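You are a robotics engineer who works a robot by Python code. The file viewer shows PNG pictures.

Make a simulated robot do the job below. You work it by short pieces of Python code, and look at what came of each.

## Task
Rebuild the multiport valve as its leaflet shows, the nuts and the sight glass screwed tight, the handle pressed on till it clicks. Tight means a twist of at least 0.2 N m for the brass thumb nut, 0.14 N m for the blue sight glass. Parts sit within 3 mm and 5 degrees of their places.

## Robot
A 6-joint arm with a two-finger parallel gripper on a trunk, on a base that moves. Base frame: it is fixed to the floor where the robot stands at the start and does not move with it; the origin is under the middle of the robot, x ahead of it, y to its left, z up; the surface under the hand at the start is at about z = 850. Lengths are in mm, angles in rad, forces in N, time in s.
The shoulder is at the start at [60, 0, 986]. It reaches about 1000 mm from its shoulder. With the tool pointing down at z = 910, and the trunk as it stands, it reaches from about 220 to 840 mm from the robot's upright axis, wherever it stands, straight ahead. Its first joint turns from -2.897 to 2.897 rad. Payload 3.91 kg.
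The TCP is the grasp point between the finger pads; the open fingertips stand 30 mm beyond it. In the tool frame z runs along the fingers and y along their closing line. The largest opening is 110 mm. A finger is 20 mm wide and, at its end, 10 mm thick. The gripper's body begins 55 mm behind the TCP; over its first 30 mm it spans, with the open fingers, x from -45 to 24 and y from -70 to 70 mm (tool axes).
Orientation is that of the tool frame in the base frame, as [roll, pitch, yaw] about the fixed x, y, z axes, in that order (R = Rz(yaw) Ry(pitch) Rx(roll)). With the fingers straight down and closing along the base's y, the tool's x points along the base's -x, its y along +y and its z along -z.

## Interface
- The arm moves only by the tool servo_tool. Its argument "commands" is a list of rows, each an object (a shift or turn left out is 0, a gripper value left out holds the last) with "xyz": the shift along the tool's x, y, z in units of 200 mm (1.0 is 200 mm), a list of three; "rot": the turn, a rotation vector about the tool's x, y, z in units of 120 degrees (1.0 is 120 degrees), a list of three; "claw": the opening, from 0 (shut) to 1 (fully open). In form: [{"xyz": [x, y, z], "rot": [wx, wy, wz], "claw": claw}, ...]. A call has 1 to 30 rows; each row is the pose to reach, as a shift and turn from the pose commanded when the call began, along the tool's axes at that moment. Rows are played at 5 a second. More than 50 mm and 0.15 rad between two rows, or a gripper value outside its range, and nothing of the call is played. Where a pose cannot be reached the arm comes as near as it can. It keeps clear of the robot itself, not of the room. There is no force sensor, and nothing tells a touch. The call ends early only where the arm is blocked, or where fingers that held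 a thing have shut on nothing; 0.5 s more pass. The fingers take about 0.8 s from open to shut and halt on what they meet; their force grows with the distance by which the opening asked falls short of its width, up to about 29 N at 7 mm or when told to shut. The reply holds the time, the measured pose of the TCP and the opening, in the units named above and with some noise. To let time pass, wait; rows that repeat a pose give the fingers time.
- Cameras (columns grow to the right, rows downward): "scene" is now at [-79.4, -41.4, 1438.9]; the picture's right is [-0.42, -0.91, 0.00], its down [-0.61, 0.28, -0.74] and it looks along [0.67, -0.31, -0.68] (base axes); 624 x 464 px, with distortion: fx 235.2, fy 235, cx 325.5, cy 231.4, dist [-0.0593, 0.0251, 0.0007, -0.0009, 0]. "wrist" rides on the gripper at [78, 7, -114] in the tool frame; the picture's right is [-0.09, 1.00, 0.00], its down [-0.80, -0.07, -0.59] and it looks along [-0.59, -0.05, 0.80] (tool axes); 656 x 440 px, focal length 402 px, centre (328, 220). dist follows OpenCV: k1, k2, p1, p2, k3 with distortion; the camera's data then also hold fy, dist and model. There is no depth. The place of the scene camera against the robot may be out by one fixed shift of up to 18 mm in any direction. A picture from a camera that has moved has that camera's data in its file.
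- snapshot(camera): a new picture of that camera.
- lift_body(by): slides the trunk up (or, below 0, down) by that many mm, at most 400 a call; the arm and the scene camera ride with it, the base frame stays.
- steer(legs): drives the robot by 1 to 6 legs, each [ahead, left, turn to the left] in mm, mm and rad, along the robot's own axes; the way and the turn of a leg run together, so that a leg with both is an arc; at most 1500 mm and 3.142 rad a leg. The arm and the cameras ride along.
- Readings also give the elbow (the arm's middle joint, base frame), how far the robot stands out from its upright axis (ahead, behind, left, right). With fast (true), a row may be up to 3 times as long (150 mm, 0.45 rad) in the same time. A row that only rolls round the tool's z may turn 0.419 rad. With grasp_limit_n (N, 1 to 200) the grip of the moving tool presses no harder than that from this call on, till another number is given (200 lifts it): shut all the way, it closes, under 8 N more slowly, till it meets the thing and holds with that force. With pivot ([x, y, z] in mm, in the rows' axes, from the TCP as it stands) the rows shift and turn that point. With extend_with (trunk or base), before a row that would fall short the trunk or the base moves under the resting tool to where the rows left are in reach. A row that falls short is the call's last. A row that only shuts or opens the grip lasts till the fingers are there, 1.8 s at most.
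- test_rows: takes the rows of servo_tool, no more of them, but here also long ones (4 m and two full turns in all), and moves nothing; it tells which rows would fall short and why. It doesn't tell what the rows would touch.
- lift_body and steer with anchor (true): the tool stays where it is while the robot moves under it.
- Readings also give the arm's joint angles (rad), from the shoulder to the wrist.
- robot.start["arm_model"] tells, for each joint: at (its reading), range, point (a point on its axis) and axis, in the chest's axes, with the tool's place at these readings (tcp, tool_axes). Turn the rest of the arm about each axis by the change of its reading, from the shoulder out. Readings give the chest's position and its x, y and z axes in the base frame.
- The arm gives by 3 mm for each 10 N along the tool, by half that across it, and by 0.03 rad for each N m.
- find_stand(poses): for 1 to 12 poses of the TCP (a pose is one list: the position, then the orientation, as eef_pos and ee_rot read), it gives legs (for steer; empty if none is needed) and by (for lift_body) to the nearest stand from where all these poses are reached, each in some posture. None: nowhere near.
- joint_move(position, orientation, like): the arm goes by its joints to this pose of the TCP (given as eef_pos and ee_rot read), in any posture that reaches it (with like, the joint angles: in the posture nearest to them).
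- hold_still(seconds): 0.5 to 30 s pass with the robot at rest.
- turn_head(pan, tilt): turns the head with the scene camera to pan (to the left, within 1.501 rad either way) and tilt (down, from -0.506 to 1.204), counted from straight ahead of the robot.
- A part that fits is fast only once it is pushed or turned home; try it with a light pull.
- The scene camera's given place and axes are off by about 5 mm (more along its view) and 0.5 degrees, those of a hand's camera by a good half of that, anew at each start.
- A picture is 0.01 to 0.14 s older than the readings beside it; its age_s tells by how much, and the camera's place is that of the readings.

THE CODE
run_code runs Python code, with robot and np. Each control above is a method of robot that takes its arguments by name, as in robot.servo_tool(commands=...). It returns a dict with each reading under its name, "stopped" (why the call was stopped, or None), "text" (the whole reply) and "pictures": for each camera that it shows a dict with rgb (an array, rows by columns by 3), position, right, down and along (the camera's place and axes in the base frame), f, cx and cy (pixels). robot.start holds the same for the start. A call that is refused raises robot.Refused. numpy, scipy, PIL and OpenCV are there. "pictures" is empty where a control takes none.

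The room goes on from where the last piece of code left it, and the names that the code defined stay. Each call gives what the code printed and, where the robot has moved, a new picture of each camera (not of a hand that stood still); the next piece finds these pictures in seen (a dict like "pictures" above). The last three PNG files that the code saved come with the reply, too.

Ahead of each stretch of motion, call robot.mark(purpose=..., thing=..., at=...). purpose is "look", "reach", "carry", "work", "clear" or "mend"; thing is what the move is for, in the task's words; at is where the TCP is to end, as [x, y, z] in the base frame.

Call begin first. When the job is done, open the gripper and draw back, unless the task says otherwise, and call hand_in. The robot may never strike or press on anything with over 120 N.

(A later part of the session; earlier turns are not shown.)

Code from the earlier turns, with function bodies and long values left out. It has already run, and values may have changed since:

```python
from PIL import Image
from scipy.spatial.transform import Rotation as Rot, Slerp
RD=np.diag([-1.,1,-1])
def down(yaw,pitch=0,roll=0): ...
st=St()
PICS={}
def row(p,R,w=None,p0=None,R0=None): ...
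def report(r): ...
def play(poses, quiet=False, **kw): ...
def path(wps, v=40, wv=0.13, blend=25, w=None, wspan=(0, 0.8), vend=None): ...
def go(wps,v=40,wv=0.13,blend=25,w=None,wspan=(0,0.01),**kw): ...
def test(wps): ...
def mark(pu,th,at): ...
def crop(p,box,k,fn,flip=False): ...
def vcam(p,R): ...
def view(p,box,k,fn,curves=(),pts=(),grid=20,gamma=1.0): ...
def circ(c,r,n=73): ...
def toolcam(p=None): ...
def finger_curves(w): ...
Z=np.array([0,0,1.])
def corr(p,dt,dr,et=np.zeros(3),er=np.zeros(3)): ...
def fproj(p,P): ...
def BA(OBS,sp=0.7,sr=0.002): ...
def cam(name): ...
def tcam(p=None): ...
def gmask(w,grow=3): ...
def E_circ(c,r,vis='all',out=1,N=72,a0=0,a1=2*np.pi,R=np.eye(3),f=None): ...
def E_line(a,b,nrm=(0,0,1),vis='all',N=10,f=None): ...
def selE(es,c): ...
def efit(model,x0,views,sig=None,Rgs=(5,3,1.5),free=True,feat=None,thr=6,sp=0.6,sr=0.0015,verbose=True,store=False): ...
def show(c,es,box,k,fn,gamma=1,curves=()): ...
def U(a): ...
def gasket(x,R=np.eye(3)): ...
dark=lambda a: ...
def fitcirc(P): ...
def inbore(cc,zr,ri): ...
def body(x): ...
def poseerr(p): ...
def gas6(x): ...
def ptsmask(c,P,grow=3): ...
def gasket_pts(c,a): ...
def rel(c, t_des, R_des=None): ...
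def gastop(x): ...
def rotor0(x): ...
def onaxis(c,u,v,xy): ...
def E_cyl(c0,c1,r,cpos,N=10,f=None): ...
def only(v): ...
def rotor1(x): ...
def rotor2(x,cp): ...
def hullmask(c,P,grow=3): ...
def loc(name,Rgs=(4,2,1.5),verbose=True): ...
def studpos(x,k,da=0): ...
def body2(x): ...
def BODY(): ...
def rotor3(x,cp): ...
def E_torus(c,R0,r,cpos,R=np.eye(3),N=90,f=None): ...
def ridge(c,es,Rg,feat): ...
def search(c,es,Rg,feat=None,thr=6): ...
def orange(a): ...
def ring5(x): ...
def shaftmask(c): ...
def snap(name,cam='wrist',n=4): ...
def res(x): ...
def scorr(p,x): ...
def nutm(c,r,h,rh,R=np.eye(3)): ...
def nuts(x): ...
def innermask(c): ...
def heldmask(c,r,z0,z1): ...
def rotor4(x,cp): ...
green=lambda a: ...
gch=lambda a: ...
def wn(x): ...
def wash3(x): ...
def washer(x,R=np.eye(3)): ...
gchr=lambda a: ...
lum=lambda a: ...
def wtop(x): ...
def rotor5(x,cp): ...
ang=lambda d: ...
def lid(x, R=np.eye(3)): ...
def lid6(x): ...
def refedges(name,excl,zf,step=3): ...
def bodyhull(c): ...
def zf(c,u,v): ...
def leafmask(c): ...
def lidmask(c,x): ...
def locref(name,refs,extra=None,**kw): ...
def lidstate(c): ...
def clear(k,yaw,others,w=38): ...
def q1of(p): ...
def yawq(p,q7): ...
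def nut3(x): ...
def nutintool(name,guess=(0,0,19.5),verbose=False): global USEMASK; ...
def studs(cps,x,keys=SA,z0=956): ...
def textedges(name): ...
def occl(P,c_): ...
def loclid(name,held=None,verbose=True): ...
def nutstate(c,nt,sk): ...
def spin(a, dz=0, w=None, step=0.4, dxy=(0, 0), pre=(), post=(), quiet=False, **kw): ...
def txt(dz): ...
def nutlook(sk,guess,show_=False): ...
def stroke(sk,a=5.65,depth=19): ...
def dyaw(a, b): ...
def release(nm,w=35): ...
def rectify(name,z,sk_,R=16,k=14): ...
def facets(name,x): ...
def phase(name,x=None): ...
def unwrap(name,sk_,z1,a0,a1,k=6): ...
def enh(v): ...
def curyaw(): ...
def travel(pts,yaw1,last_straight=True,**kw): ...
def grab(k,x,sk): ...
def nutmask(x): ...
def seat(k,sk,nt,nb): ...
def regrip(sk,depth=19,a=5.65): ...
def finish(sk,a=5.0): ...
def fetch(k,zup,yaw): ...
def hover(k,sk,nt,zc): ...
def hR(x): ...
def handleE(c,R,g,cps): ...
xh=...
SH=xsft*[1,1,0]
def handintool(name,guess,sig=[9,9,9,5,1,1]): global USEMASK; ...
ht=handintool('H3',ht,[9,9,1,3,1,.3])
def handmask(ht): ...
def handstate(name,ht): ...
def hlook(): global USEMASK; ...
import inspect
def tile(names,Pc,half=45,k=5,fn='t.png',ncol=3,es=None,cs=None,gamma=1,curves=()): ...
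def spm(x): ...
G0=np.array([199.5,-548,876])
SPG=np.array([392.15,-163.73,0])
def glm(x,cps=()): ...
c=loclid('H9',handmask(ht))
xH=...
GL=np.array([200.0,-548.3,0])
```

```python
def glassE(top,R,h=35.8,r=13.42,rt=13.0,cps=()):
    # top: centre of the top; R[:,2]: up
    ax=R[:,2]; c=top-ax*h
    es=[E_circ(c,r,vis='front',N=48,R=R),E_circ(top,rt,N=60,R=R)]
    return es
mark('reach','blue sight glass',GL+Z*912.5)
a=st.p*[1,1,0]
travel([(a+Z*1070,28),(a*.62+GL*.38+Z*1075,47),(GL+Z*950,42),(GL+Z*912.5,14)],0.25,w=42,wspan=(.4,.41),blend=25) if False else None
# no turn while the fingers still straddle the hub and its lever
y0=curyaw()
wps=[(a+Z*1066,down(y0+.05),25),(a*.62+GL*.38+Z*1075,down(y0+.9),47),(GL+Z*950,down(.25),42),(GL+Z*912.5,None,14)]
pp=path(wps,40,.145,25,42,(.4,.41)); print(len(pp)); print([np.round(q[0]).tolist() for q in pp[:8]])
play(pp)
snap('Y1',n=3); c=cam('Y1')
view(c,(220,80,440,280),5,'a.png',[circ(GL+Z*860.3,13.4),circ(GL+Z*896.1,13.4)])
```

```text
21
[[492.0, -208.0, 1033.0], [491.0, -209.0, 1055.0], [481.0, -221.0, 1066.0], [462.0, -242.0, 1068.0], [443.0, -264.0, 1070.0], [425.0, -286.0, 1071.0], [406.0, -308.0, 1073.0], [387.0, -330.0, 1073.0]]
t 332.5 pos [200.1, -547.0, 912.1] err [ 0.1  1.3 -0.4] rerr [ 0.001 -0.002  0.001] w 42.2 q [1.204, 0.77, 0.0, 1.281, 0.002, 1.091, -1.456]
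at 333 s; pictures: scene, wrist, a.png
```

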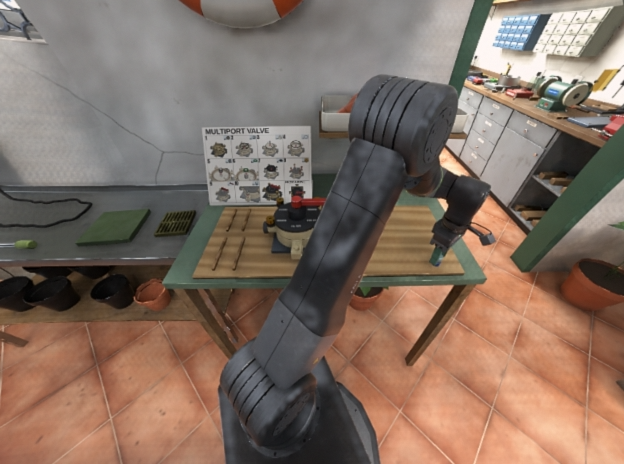

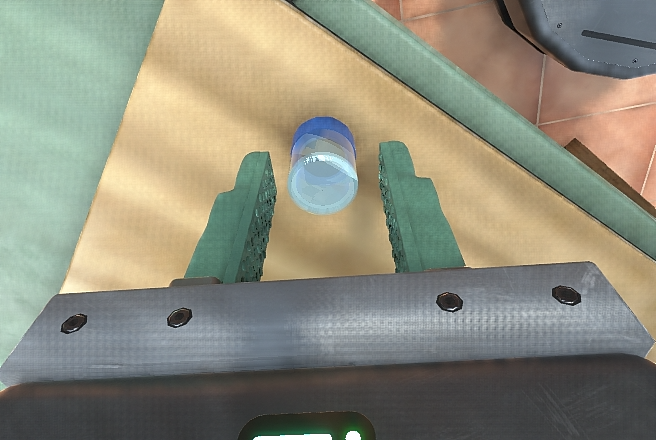

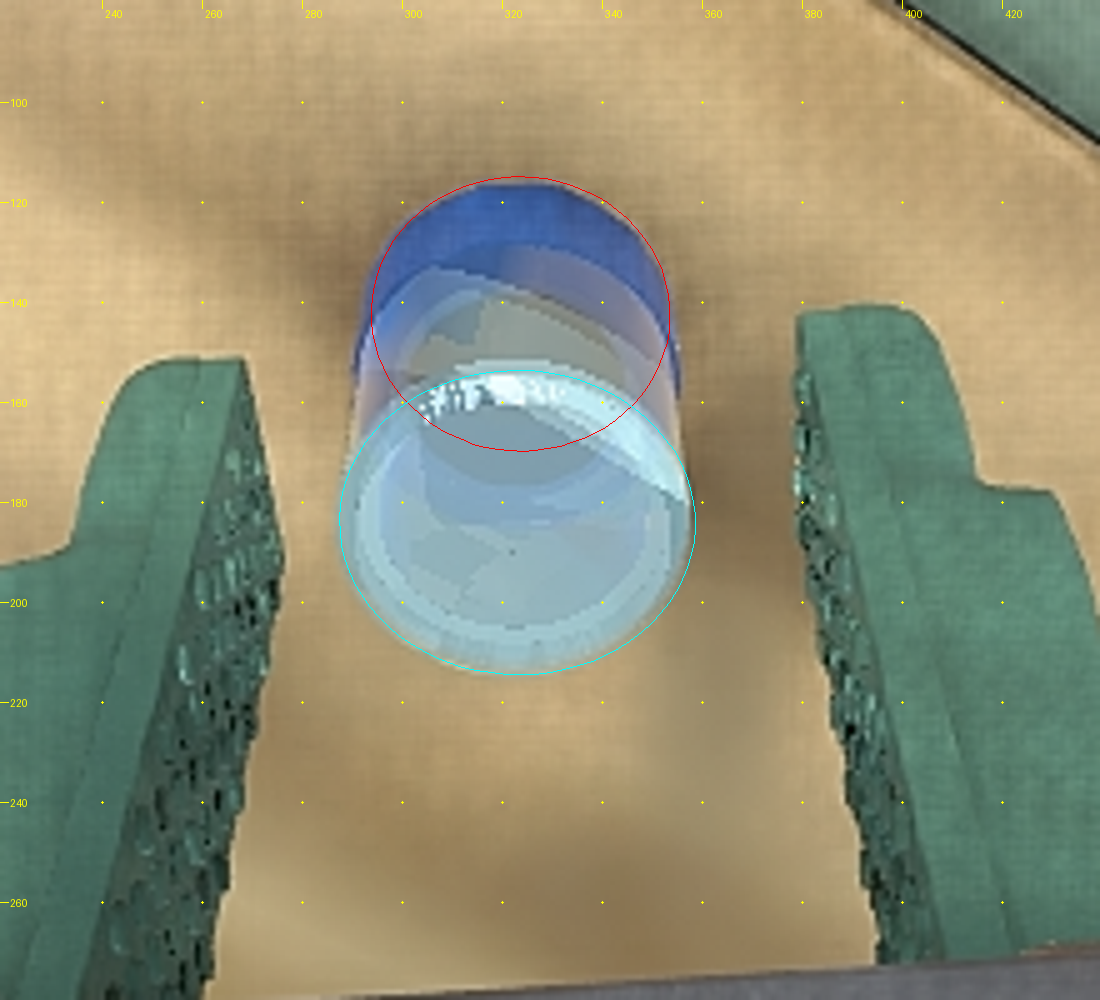

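```python
def glassE(bot,R,g,cps=()):
    # g: collar r, tube r, height (far rim), collar height
    ax=R[:,2]
    es=[E_circ(bot,g[0],vis='front',N=64,R=R),E_circ(bot+ax*g[2],g[1],vis='back',N=72,R=R),E_circ(bot+ax*g[3],g[1],vis='front2',N=48,R=R)]
    for cp in cps: es+=E_cyl(bot,bot+ax*g[3],g[0],cp,N=5)+E_cyl(bot+ax*(g[3]+2),bot+ax*g[2],g[1],cp,N=8)
    return es
blue=lambda rgb: (rgb[...,2].astype(float)-rgb[...,0].astype(float))*.7
USEMASK=False
VS=['Y1','A1','A2','A3']; cps=[cam(v)['position'] for v in VS]
m=lambda x:glassE(x[:3],np.eye(3),x[3:],cps)
xg,cs=efit(m,[200,-548.3,860.3,13.3,13.1,35.8,10],VS,sig=[3,3,.5,1,1,3,3],free=True,Rgs=(3,1.5),thr=4,store=True)
tile(VS[:3],G0+Z*3,half=70,k=4,fn='g.png',es=m(xg),cs=cs)
USEMASK=True
c=cam('Y1'); print('bottom in tool',c['Rt'].T@(xg[:3]-c['t']))
```

```text
x  [ 200.367 -548.468  860.445   13.665   13.39    35.18    12.464]
sd [0.347 0.31  0.477 0.07  0.054 0.23  0.316]
  Y1 105 med 0.25 [-0.58  0.    0.71] [ 0.   0.5 -0. ]
  A1 91 med 0.26 [-0.09  0.31 -0.45] [-0.8  0.4  0.1]
  A2 118 med 0.27 [ 0.49 -0.26 -0.24] [-0.8  0.3 -0.2]
  A3 120 med 0.23 [ 0.15 -0.06 -0.23] [-0.8  0.4 -0. ]
bottom in tool [-0.501 -1.283 52.139]
at 333 s; pictures: _t.png, g.png
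```

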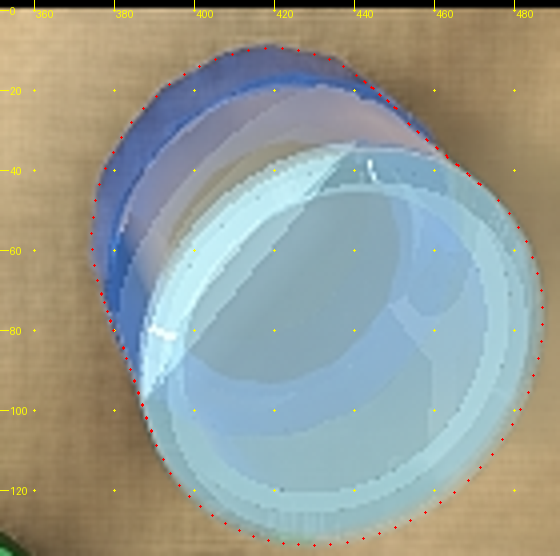

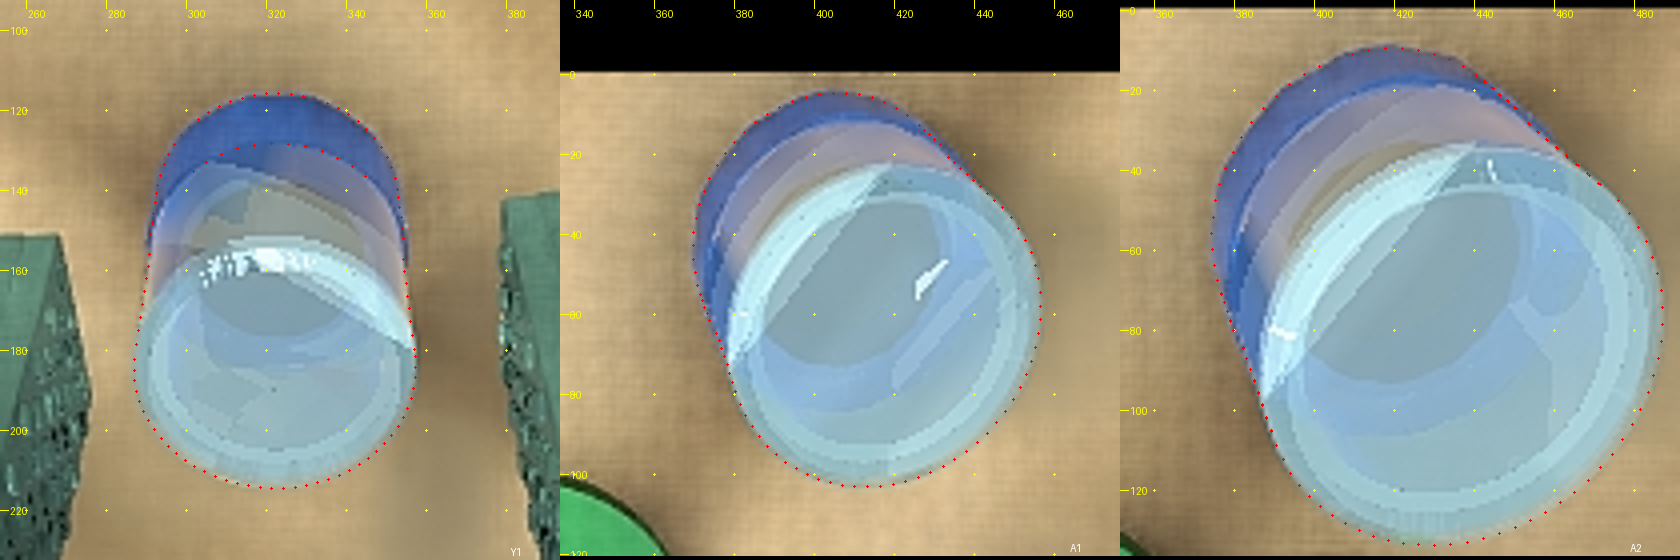

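```python
GG=xg[3:].copy()
def glassintool(name,guess,sig=(3,3,3,1.5,1.5),verbose=True,fn='a.png'):
    global USEMASK
    c=cam(name); USEMASK=False
    m=lambda x:glassE(c['t']+c['Rt']@x[:3],c['Rt']@Rot.from_rotvec([x[3],x[4],0],degrees=True).as_matrix()@RD,GG,[c['position']])
    x,_=efit(m,guess,[name],sig=sig,free=False,Rgs=(4,2,1.2),thr=4,verbose=verbose); USEMASK=True
    if fn: show(c,m(x),(250,80,400,230),6,fn)
    return x
g0=glassintool('Y1',[-.5,-1.3,52.1,0,0],fn=None)
p1=st.p+st.R@np.array([-.4,-1.1,.3])
play([(p1,st.R,0),(p1,st.R,0)],grasp_limit_n=20)
if st.last['gripper_width']>28: st.last=robot.hold_still(seconds=.5); print(st.last['gripper_width'])
snap('Y2',n=3); gt_=glassintool('Y2',[0,0,52,0,0])
```

```text
x  [-0.599 -1.292 52.24   0.103 -0.047]
sd [0.141 0.087 0.371 0.193 0.407]
  Y1 103 med 0.22 [0. 0. 0.] [0. 0. 0.]
t 333.6 pos [200.7, -548.1, 912.0] err [ 0.   1.2 -0.2] rerr [0.002 0.    0.001] w 25.9 q [1.203, 0.773, 0.0, 1.279, -0.002, 1.089, -1.45] 
x  [-0.042  0.049 50.351 -0.045 -0.132]
sd [0.204 0.098 0.63  0.32  0.605]
  Y2 65 med 0.19 [0. 0. 0.] [0. 0. 0.]
at 334 s; pictures: scene, wrist, a.png
```

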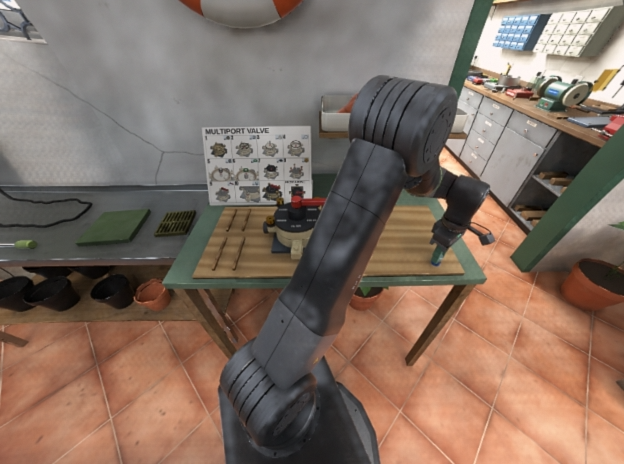

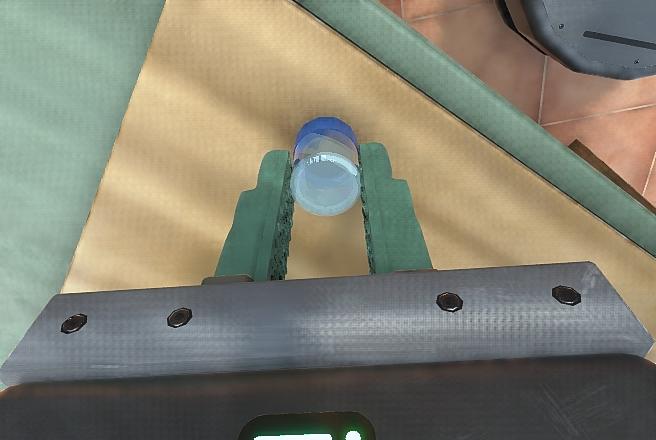

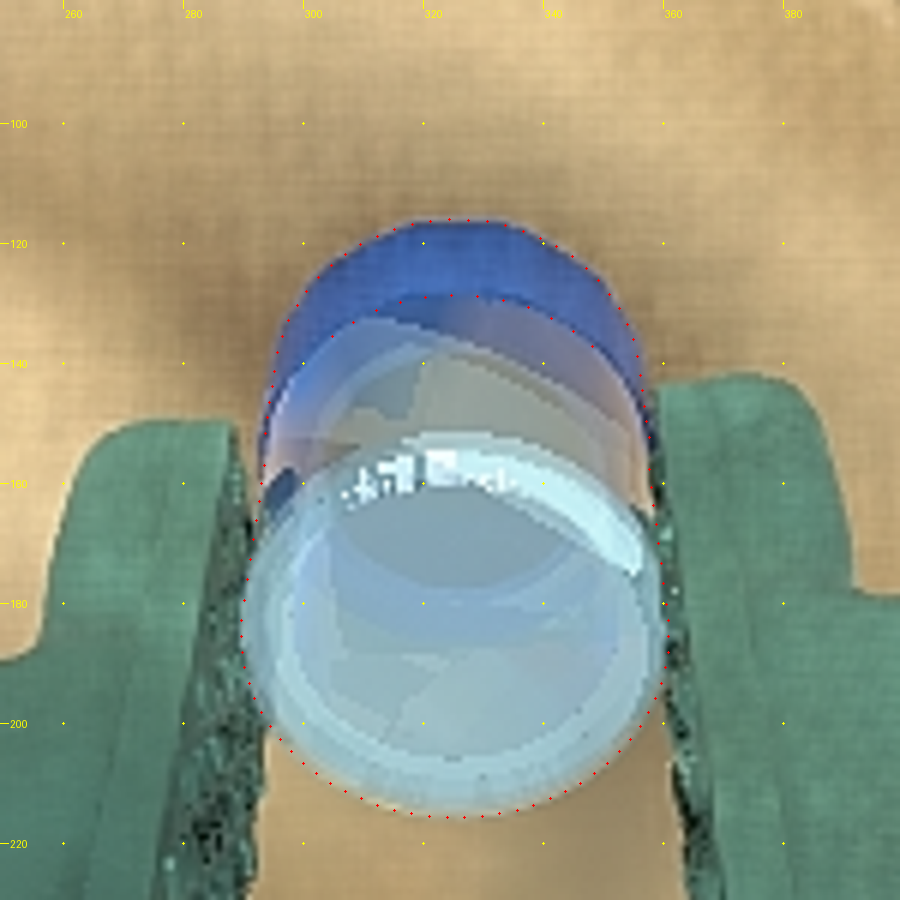

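```python
gt_=glassintool('Y2',[-.6,0,51.5,0,0],sig=(3,3,.15,1,1),fn=None)
y=yawq(SPG,-2.8); tg=SPG+Z*931-down(y)@gt_[:3]
mark('carry','blue sight glass',tg-Z*11)
a=st.p*[1,1,0]; b=tg*[1,1,0]
travel([(st.p+Z*40,25),(a*.55+b*.45+Z*1005,47),(b+Z*1015,42),(tg,14)],y,blend=20)
snap('Y3',n=3)
def glassmask(x): return hullmask(tcam(),np.vstack([circ(x[:3],14.2),circ(x[:3]-[0,0,37],14.2)]))
c=cam('Y3')
view(c,(200,40,460,250),4.5,'b.png',[circ(SPG+Z*920.7,9),circ(SPG+Z*912.5,9)])
g3=glassintool('Y3',gt_,sig=(3,3,1,1,1))
```

```text
x  [-0.397  0.019 51.454  0.051  0.707]
sd [0.101 0.096 0.145 0.325 0.307]
  Y2 68 med 0.24 [0. 0. 0.] [0. 0. 0.]
t 338.2 pos [393.9, -163.9, 983.8] err [1.4 0.  1.3] rerr [ 0.004  0.002 -0.002] w 26.1 q [0.283, 0.298, 0.0, 1.792, 0.005, 1.051, -2.803] 
x  [-0.605 -0.076 51.958 -0.159 -0.052]
sd [0.17  0.106 0.482 0.385 0.488]
  Y3 67 med 0.22 [0. 0. 0.] [0. 0. 0.]
at 338 s; pictures: scene, wrist, b.png, a.png
```

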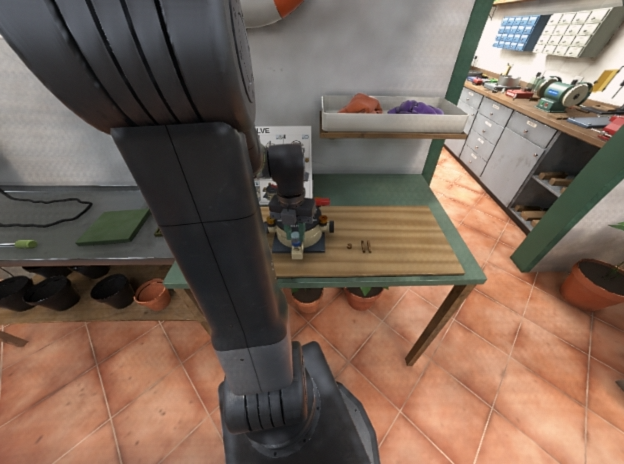

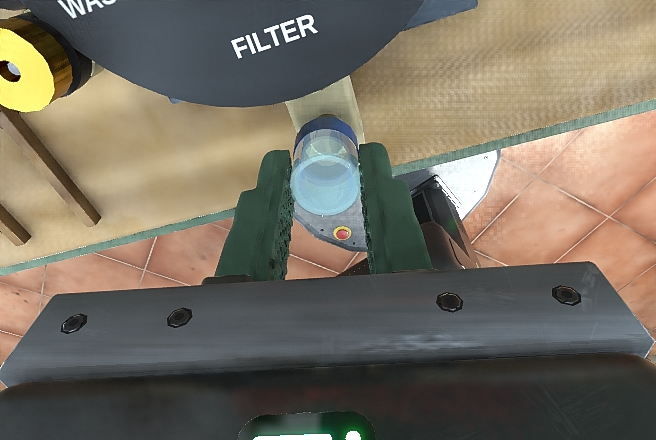

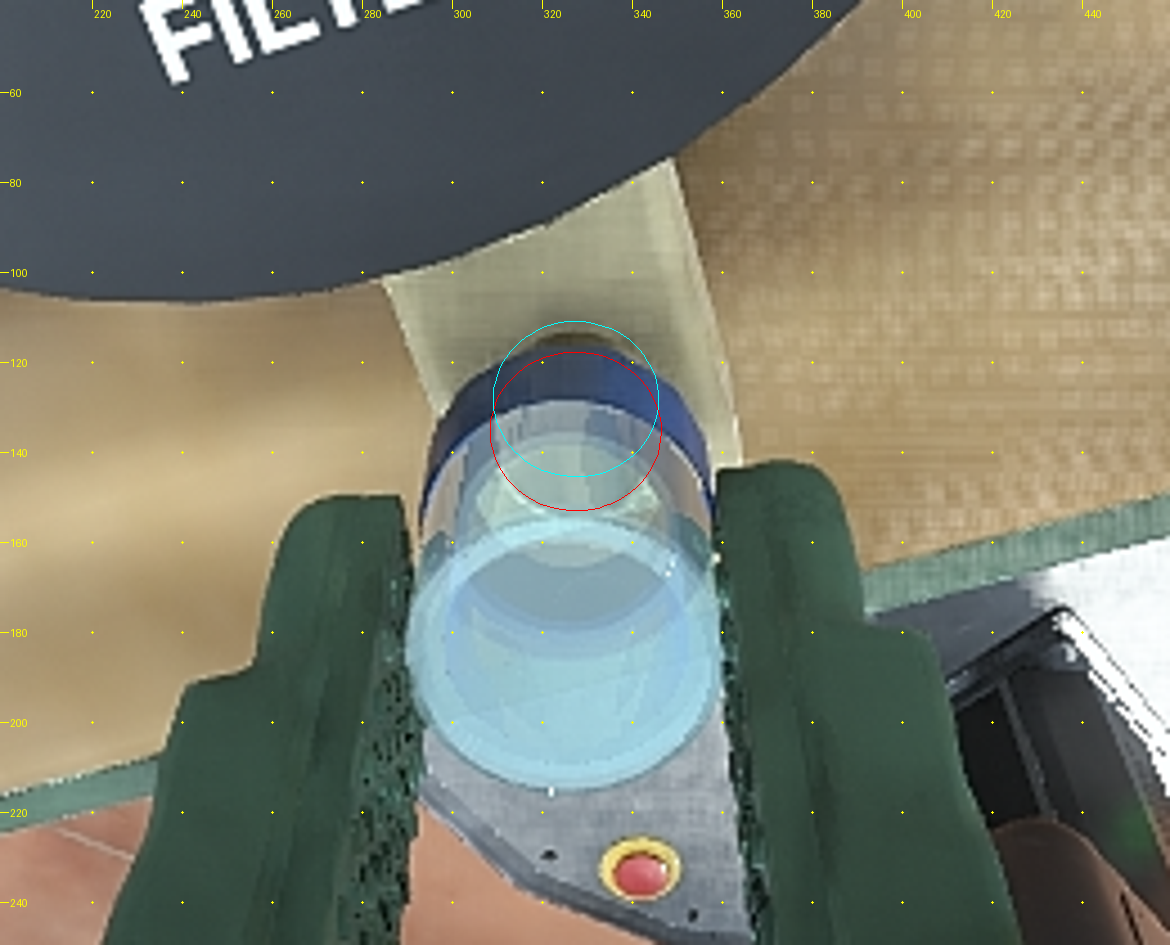

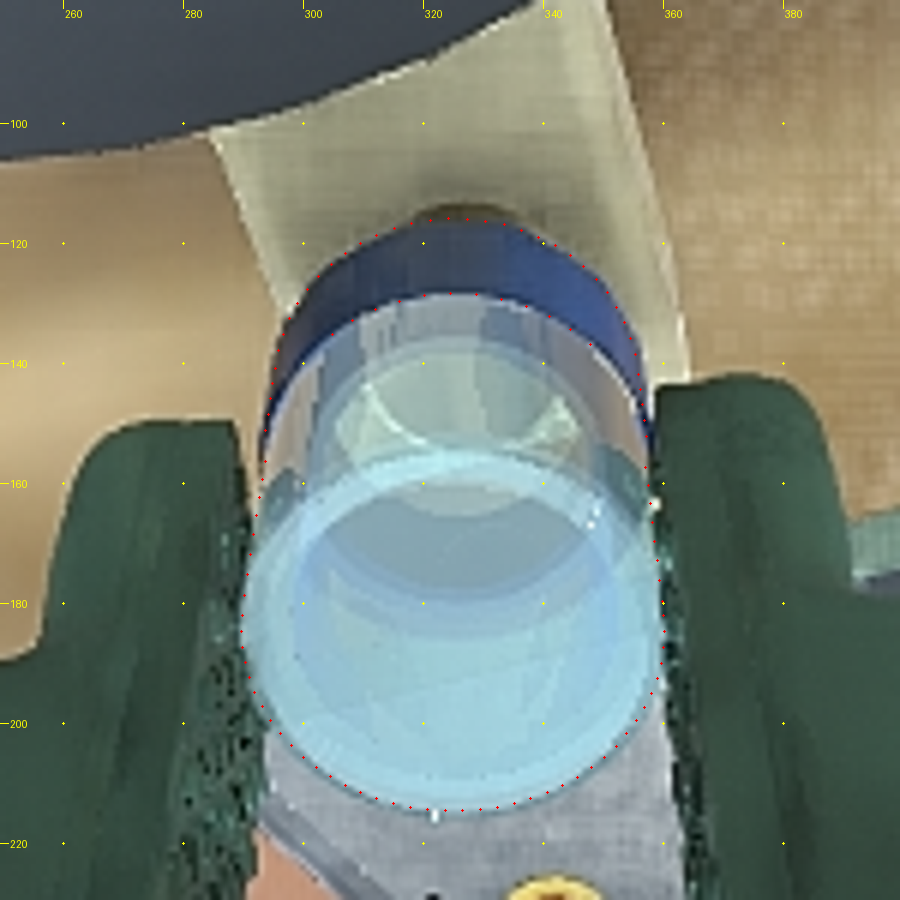

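```python
gt_=np.array([-.55,-.03,51.7,0,0])
c=loclid('Y3',glassmask(gt_))
gb=c['t']+c['Rt']@gt_[:3]; print('bottom',gb,'off',(gb-SPG)[:2],'tilt',np.degrees(c['Rt'][:2,2]))
USEMASK=False
VS=['HP9','H3','H9','H5']
xb_,cs=efit(lambda x:[E_circ(SPG+Z*x[0],9,vis='front2',N=60)],[912.5],VS,sig=[3],free=False,Rgs=(2,1),thr=3)
USEMASK=True
view(c,(270,85,380,185),9,'b.png',[circ(SPG+Z*920.7,9),circ(SPG+Z*xb_[0],9),circ(gb,10.3)])
```

```text
Y3 edges 161 med 0.14 corr [ 0.79 -0.98 -0.11] [ 0.5 -0.7  1.9]
bottom [ 393.924 -164.506  931.596] off [ 1.774 -0.776] tilt [-0.023  0.31 ]
x  [912.474]
sd [0.103]
  HP9 18 med 0.17 [0. 0. 0.] [0. 0. 0.]
  H3 18 med 0.11 [0. 0. 0.] [0. 0. 0.]
  H9 18 med 0.11 [0. 0. 0.] [0. 0. 0.]
  H5 17 med 0.09 [0. 0. 0.] [0. 0. 0.]
at 338 s; pictures: b.png
```

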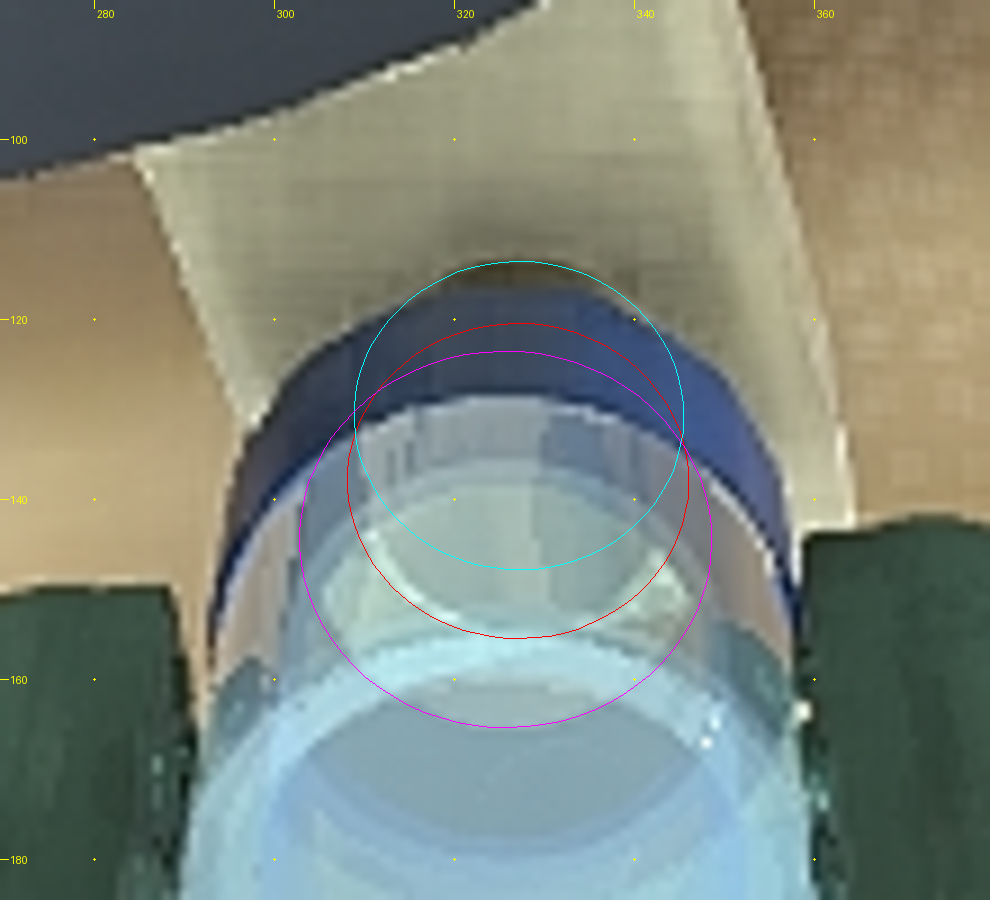

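```python
YC=[3]
def glook(guess=None,sig=(3,3,2,1,1),fn='a.png'):
    YC[0]+=1; nm=f'Y{YC[0]}'; snap(nm,n=3)
    x=glassintool(nm,glook.x if guess is None else guess,sig=sig,verbose=False,fn=fn); glook.x=x
    c=loclid(nm,glassmask(x),verbose=True)
    P=c['t']+c['Rt']@x[:3]; u,v=fproj(c,P)[0]; Q=onaxis(c,u,v,SPG[:2]); xq=c['Rt'].T@(Q-c['t'])
    print(nm,'bottom z %.2f (size) %.2f (ray)'%(P[2],Q[2]),'off',(P-SPG)[:2].round(2),'in tool',x.round(2),xq.round(2),'tcp z %.2f'%c['t'][2],'cmd err',(c['t']-st.p).round(1),'yaw lag',poseerr(PICS[nm])[1][2],'w',st.last['gripper_width'])
    return c,x,P,nm
glook.x=gt_
d=(SPG-gb)*[.75,.75,0]
go([(st.p+d-Z*4,None,4),(st.p+d+Z*(918.8-gb[2]),None,3.5)],blend=1)
c,x,P,nm=glook()
```

```text
t 339.5 pos [391.7, -164.9, 970.3] err [ 0.5 -1.5  0.6] rerr [ 0.004  0.002 -0.002] w 26.1 q [0.283, 0.316, 0.0, 1.817, 0.005, 1.011, -2.803] 
Y4 edges 160 med 0.14 corr [ 0.67 -0.64  0.38] [ 0.7 -0.8  0.8]
Y4 bottom z 918.05 (size) 918.58 (ray) off [-0.75 -0.45] in tool [-0.69  0.02 52.06 -0.33 -0.13] [-0.44  0.05 51.54] tcp z 970.11 cmd err [ 0.9 -1.5  0.5] yaw lag -1.5 w 26.1
at 340 s; pictures: scene, wrist, a.png
```

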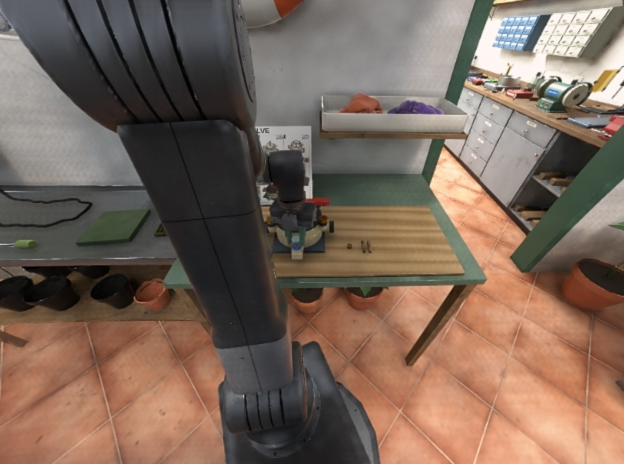

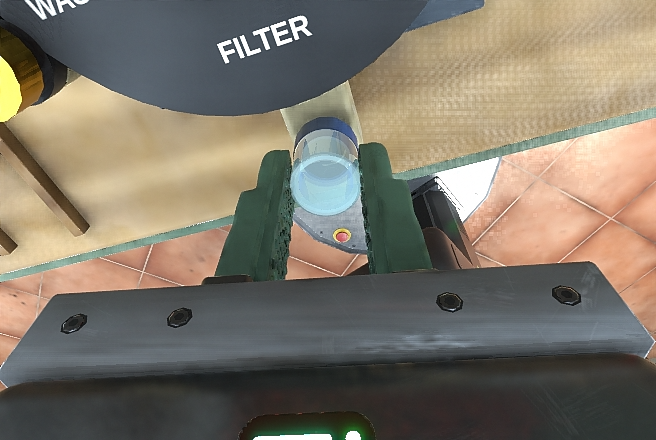

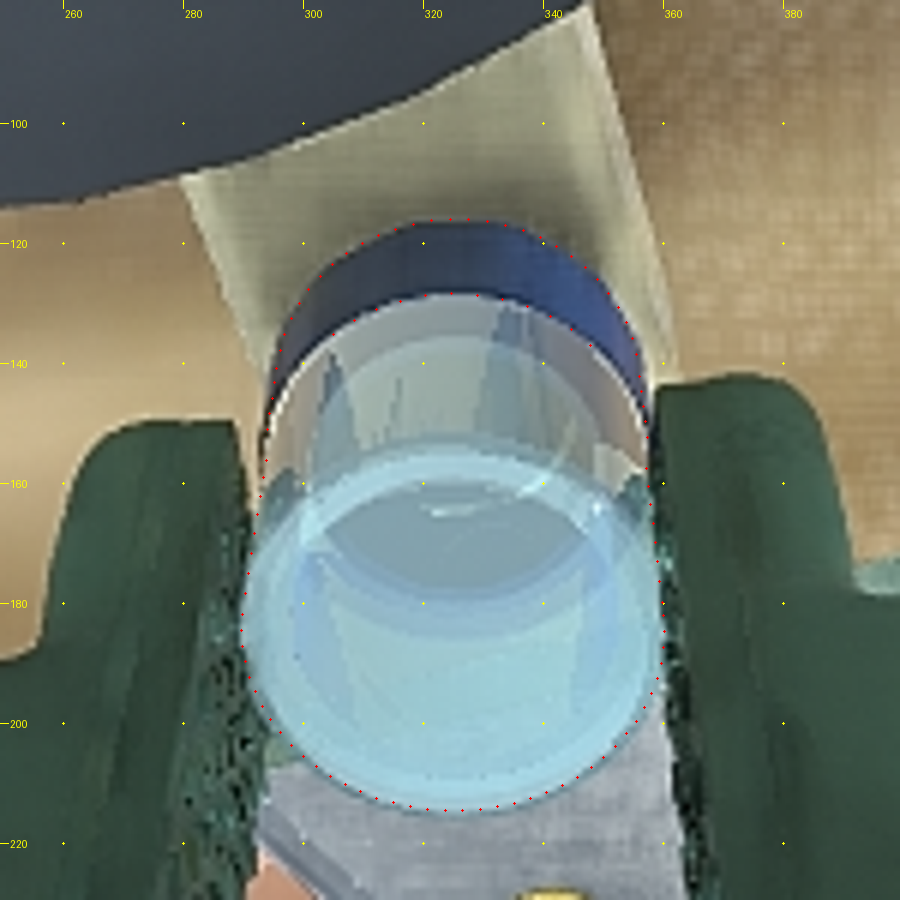

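```python
go([(st.p+[.4,.3,-4.2],None,3.5)])
c,x,P,nm=glook()
```

```text
t 340.3 pos [391.1, -162.4, 967.9] err [-0.5  0.7  2.4] rerr [ 0.007  0.002 -0.002] w 25.9 q [0.283, 0.323, 0.0, 1.82, 0.009, 1.002, -2.805] 
Y5 edges 160 med 0.14 corr [ 0.49 -1.38 -0.22] [ 0.7 -0.5  0.9]
Y5 bottom z 914.94 (size) 916.39 (ray) off [-0.65  0.34] in tool [-0.63  0.17 52.01 -0.71  0.04] [ 0.07  0.24 50.56] tcp z 966.95 cmd err [ 0.6 -1.   1.5] yaw lag -2.2 w 25.9
at 340 s; pictures: scene, wrist, a.png
```

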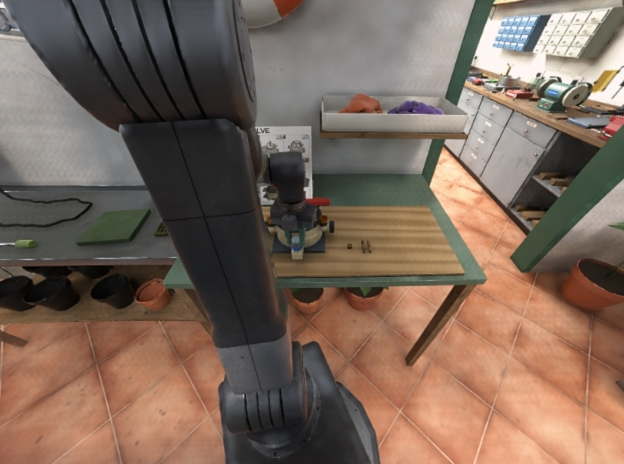

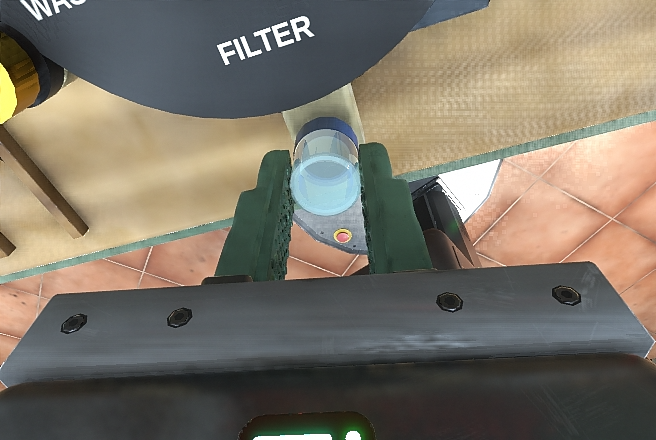

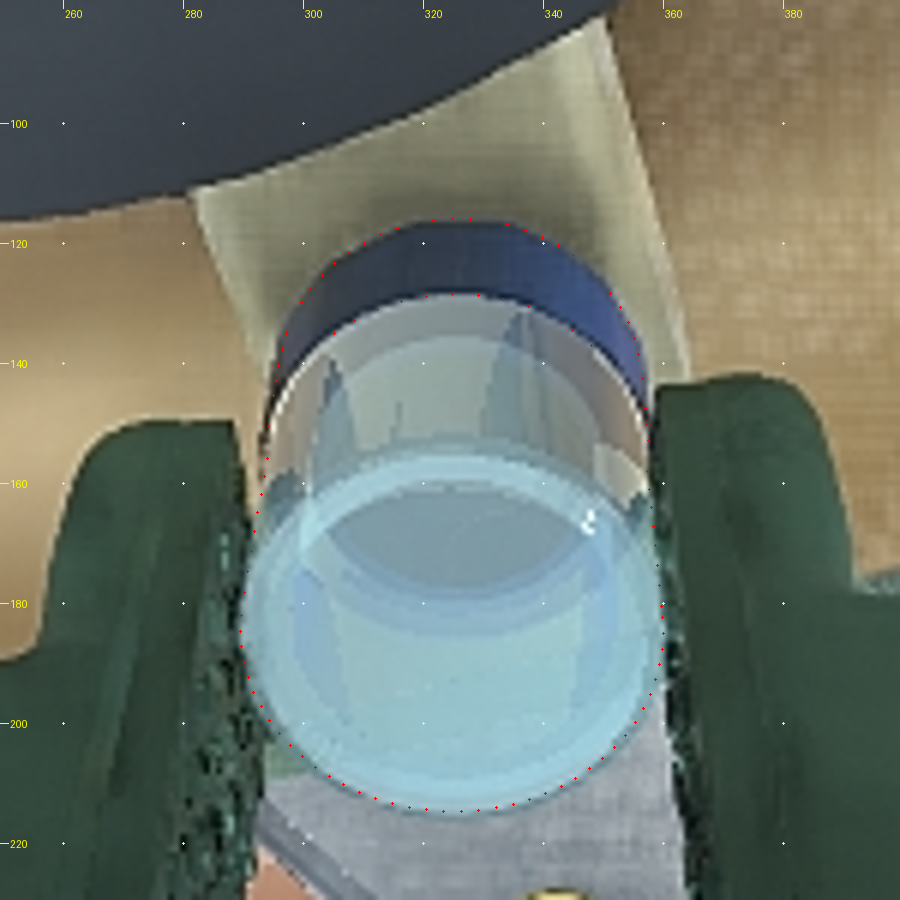

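```python
mark('work','blue sight glass',SPG+Z*964)
r=spin(5.6,dz=-2.3); print('q7',r['joint angles'][6])
c,x,P,nm=glook()
```

```text
t 343.6 pos [391.6, -163.8, 966.2] err [ 0.  -0.7  3. ] rerr [0.002 0.001 0.005] w 25.7 q [0.279, 0.325, 0.0, 1.826, 0.0, 0.993, 2.798] 
q7 2.798
Y6 edges 255 med 0.15 corr [ 0.87 -0.27 -0.47] [ 0.9  0.4 -0.7]
Y6 bottom z 914.92 (size) 914.88 (ray) off [0.02 0.12] in tool [ 0.12  0.04 49.99 -0.91 -0.27] [ 0.1   0.04 50.03] tcp z 964.91 cmd err [ 0.6 -0.6  1.8] yaw lag 5.1 w 25.7
at 344 s; pictures: scene, wrist, a.png
```

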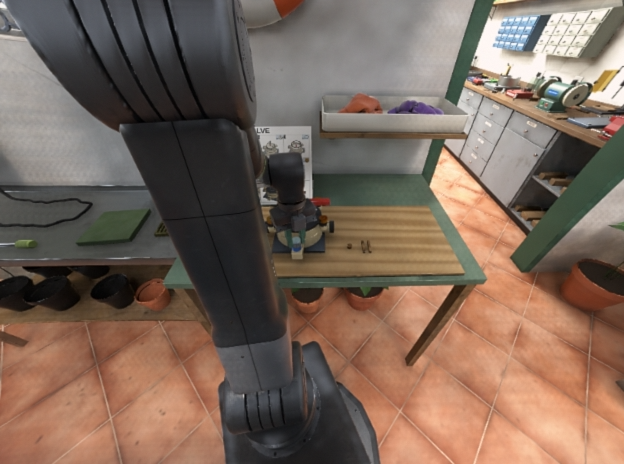

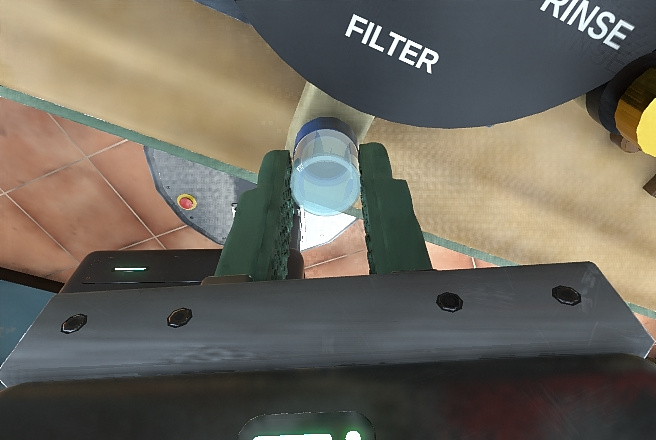

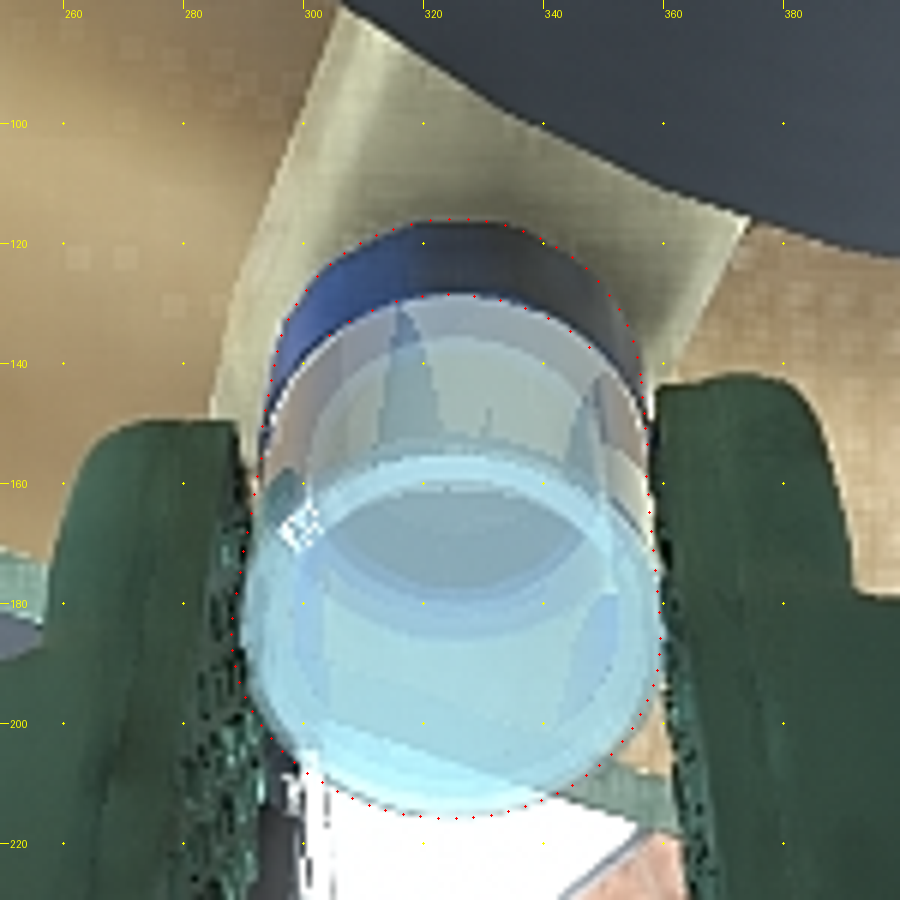

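```python
up=(st.R.T@np.array([0,0,2.0])/200).tolist()
play([(st.p+Z*2,st.R,34.5)],quiet=True)
r=spin(-5.6)
c,x,P,nm=glook()
```

```text
t 347.9 pos [392.1, -163.4, 966.1] err [ 0.5 -0.3  0.9] rerr [ 0.    -0.     0.006] w 34.9 q [0.278, 0.323, 0.0, 1.827, 0.0, 0.991, -2.803] 
Y7 edges 160 med 0.14 corr [-0.07 -0.68 -0.01] [ 0.5 -0.3  0.3]
Y7 bottom z 913.93 (size) 914.73 (ray) off [-0.49  0.04] in tool [-0.77  0.39 51.04 -0.35 -0.71] [-0.38  0.43 50.23] tcp z 964.96 cmd err [ 1.  -0.8 -0.2] yaw lag 6.1 w 34.9
at 348 s; pictures: scene, wrist, a.png
```

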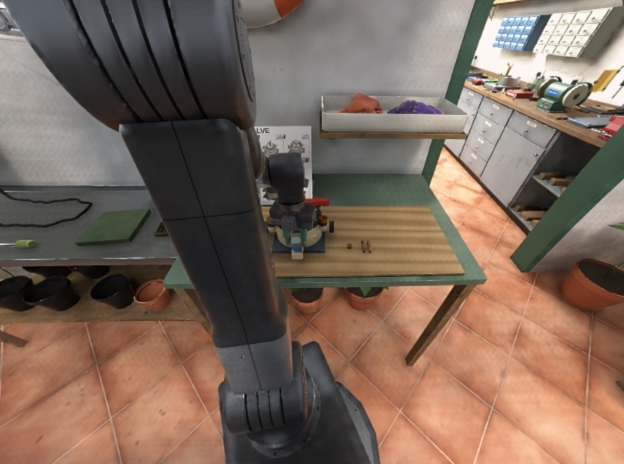

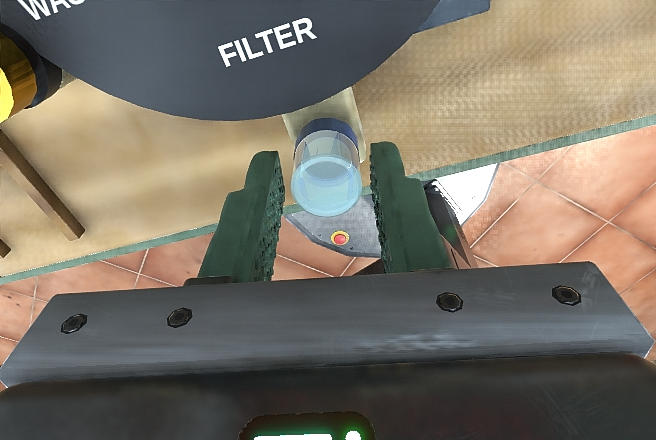

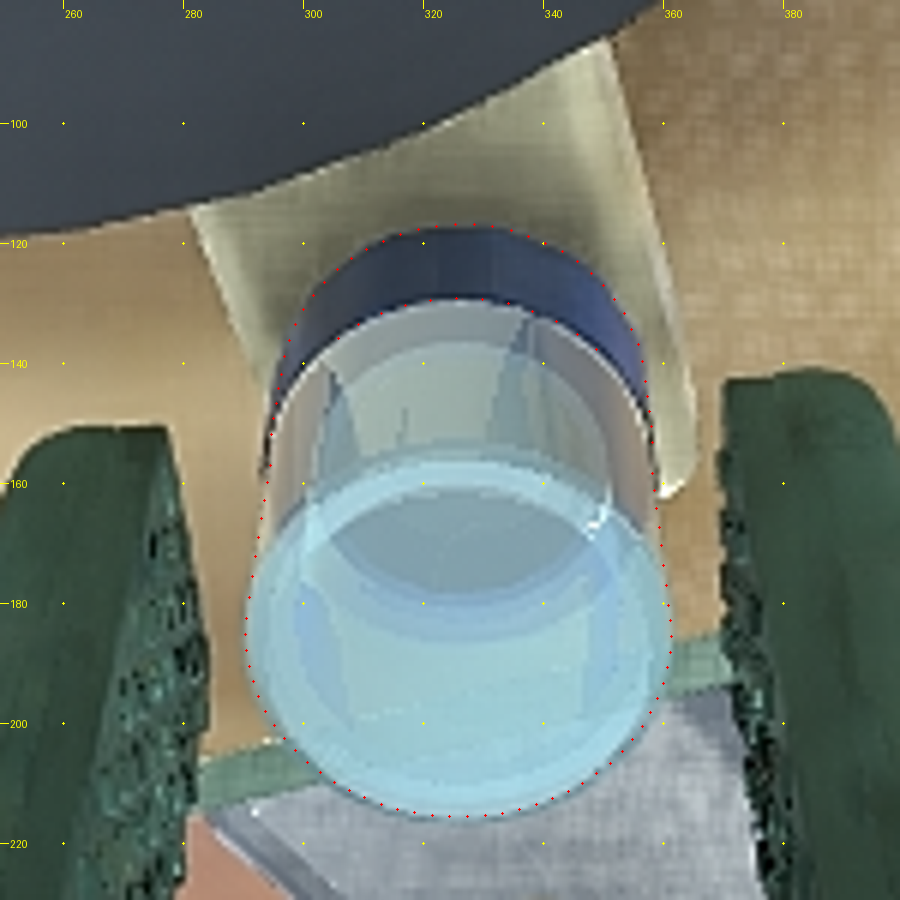

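```python
play([(st.p,st.R,0)])
if st.last['gripper_width']>28: st.last=robot.hold_still(seconds=.5); print(st.last['gripper_width'])
c,x,P,nm0=glook(fn='b.png')
r=spin(5.6,dz=-1.6)
c,x,P,nm=glook()
```

```text
t 348.6 pos [391.8, -162.6, 964.3] err [ 0.2  0.5 -0.9] rerr [ 0.001  0.002 -0.001] w 26.2 q [0.279, 0.325, 0.0, 1.826, 0.0, 0.991, -2.796] 
Y8 edges 171 med 0.15 corr [ 1.18 -0.9   0.28] [ 0.5 -0.5 -0.1]
Y8 bottom z 913.29 (size) 914.51 (ray) off [-0.6   0.23] in tool [-1.48  0.05 51.55 -0.53 -0.03] [-0.88  0.1  50.33] tcp z 964.84 cmd err [ 1.3 -1.3 -0.3] yaw lag -1.2 w 26.2
t 352.0 pos [392.7, -161.6, 963.4] err [ 1.1  1.5 -0.2] rerr [-0.001 -0.001 -0.005] w 26.1 q [0.278, 0.328, 0.0, 1.829, 0.0, 0.984, 2.806] 
Y9 edges 257 med 0.18 corr [ 0.61 -1.03 -1.11] [1.9 0.9 2. ]
Y9 bottom z 912.83 (size) 912.94 (ray) off [-0.04  0.19] in tool [-0.89  0.03 50.01 -1.31 -0.23] [-0.84  0.04 49.9 ] tcp z 962.84 cmd err [ 1.5 -0.5 -0.7] yaw lag -4.0 w 26.1
at 352 s; pictures: scene, wrist, b.png, a.png
```

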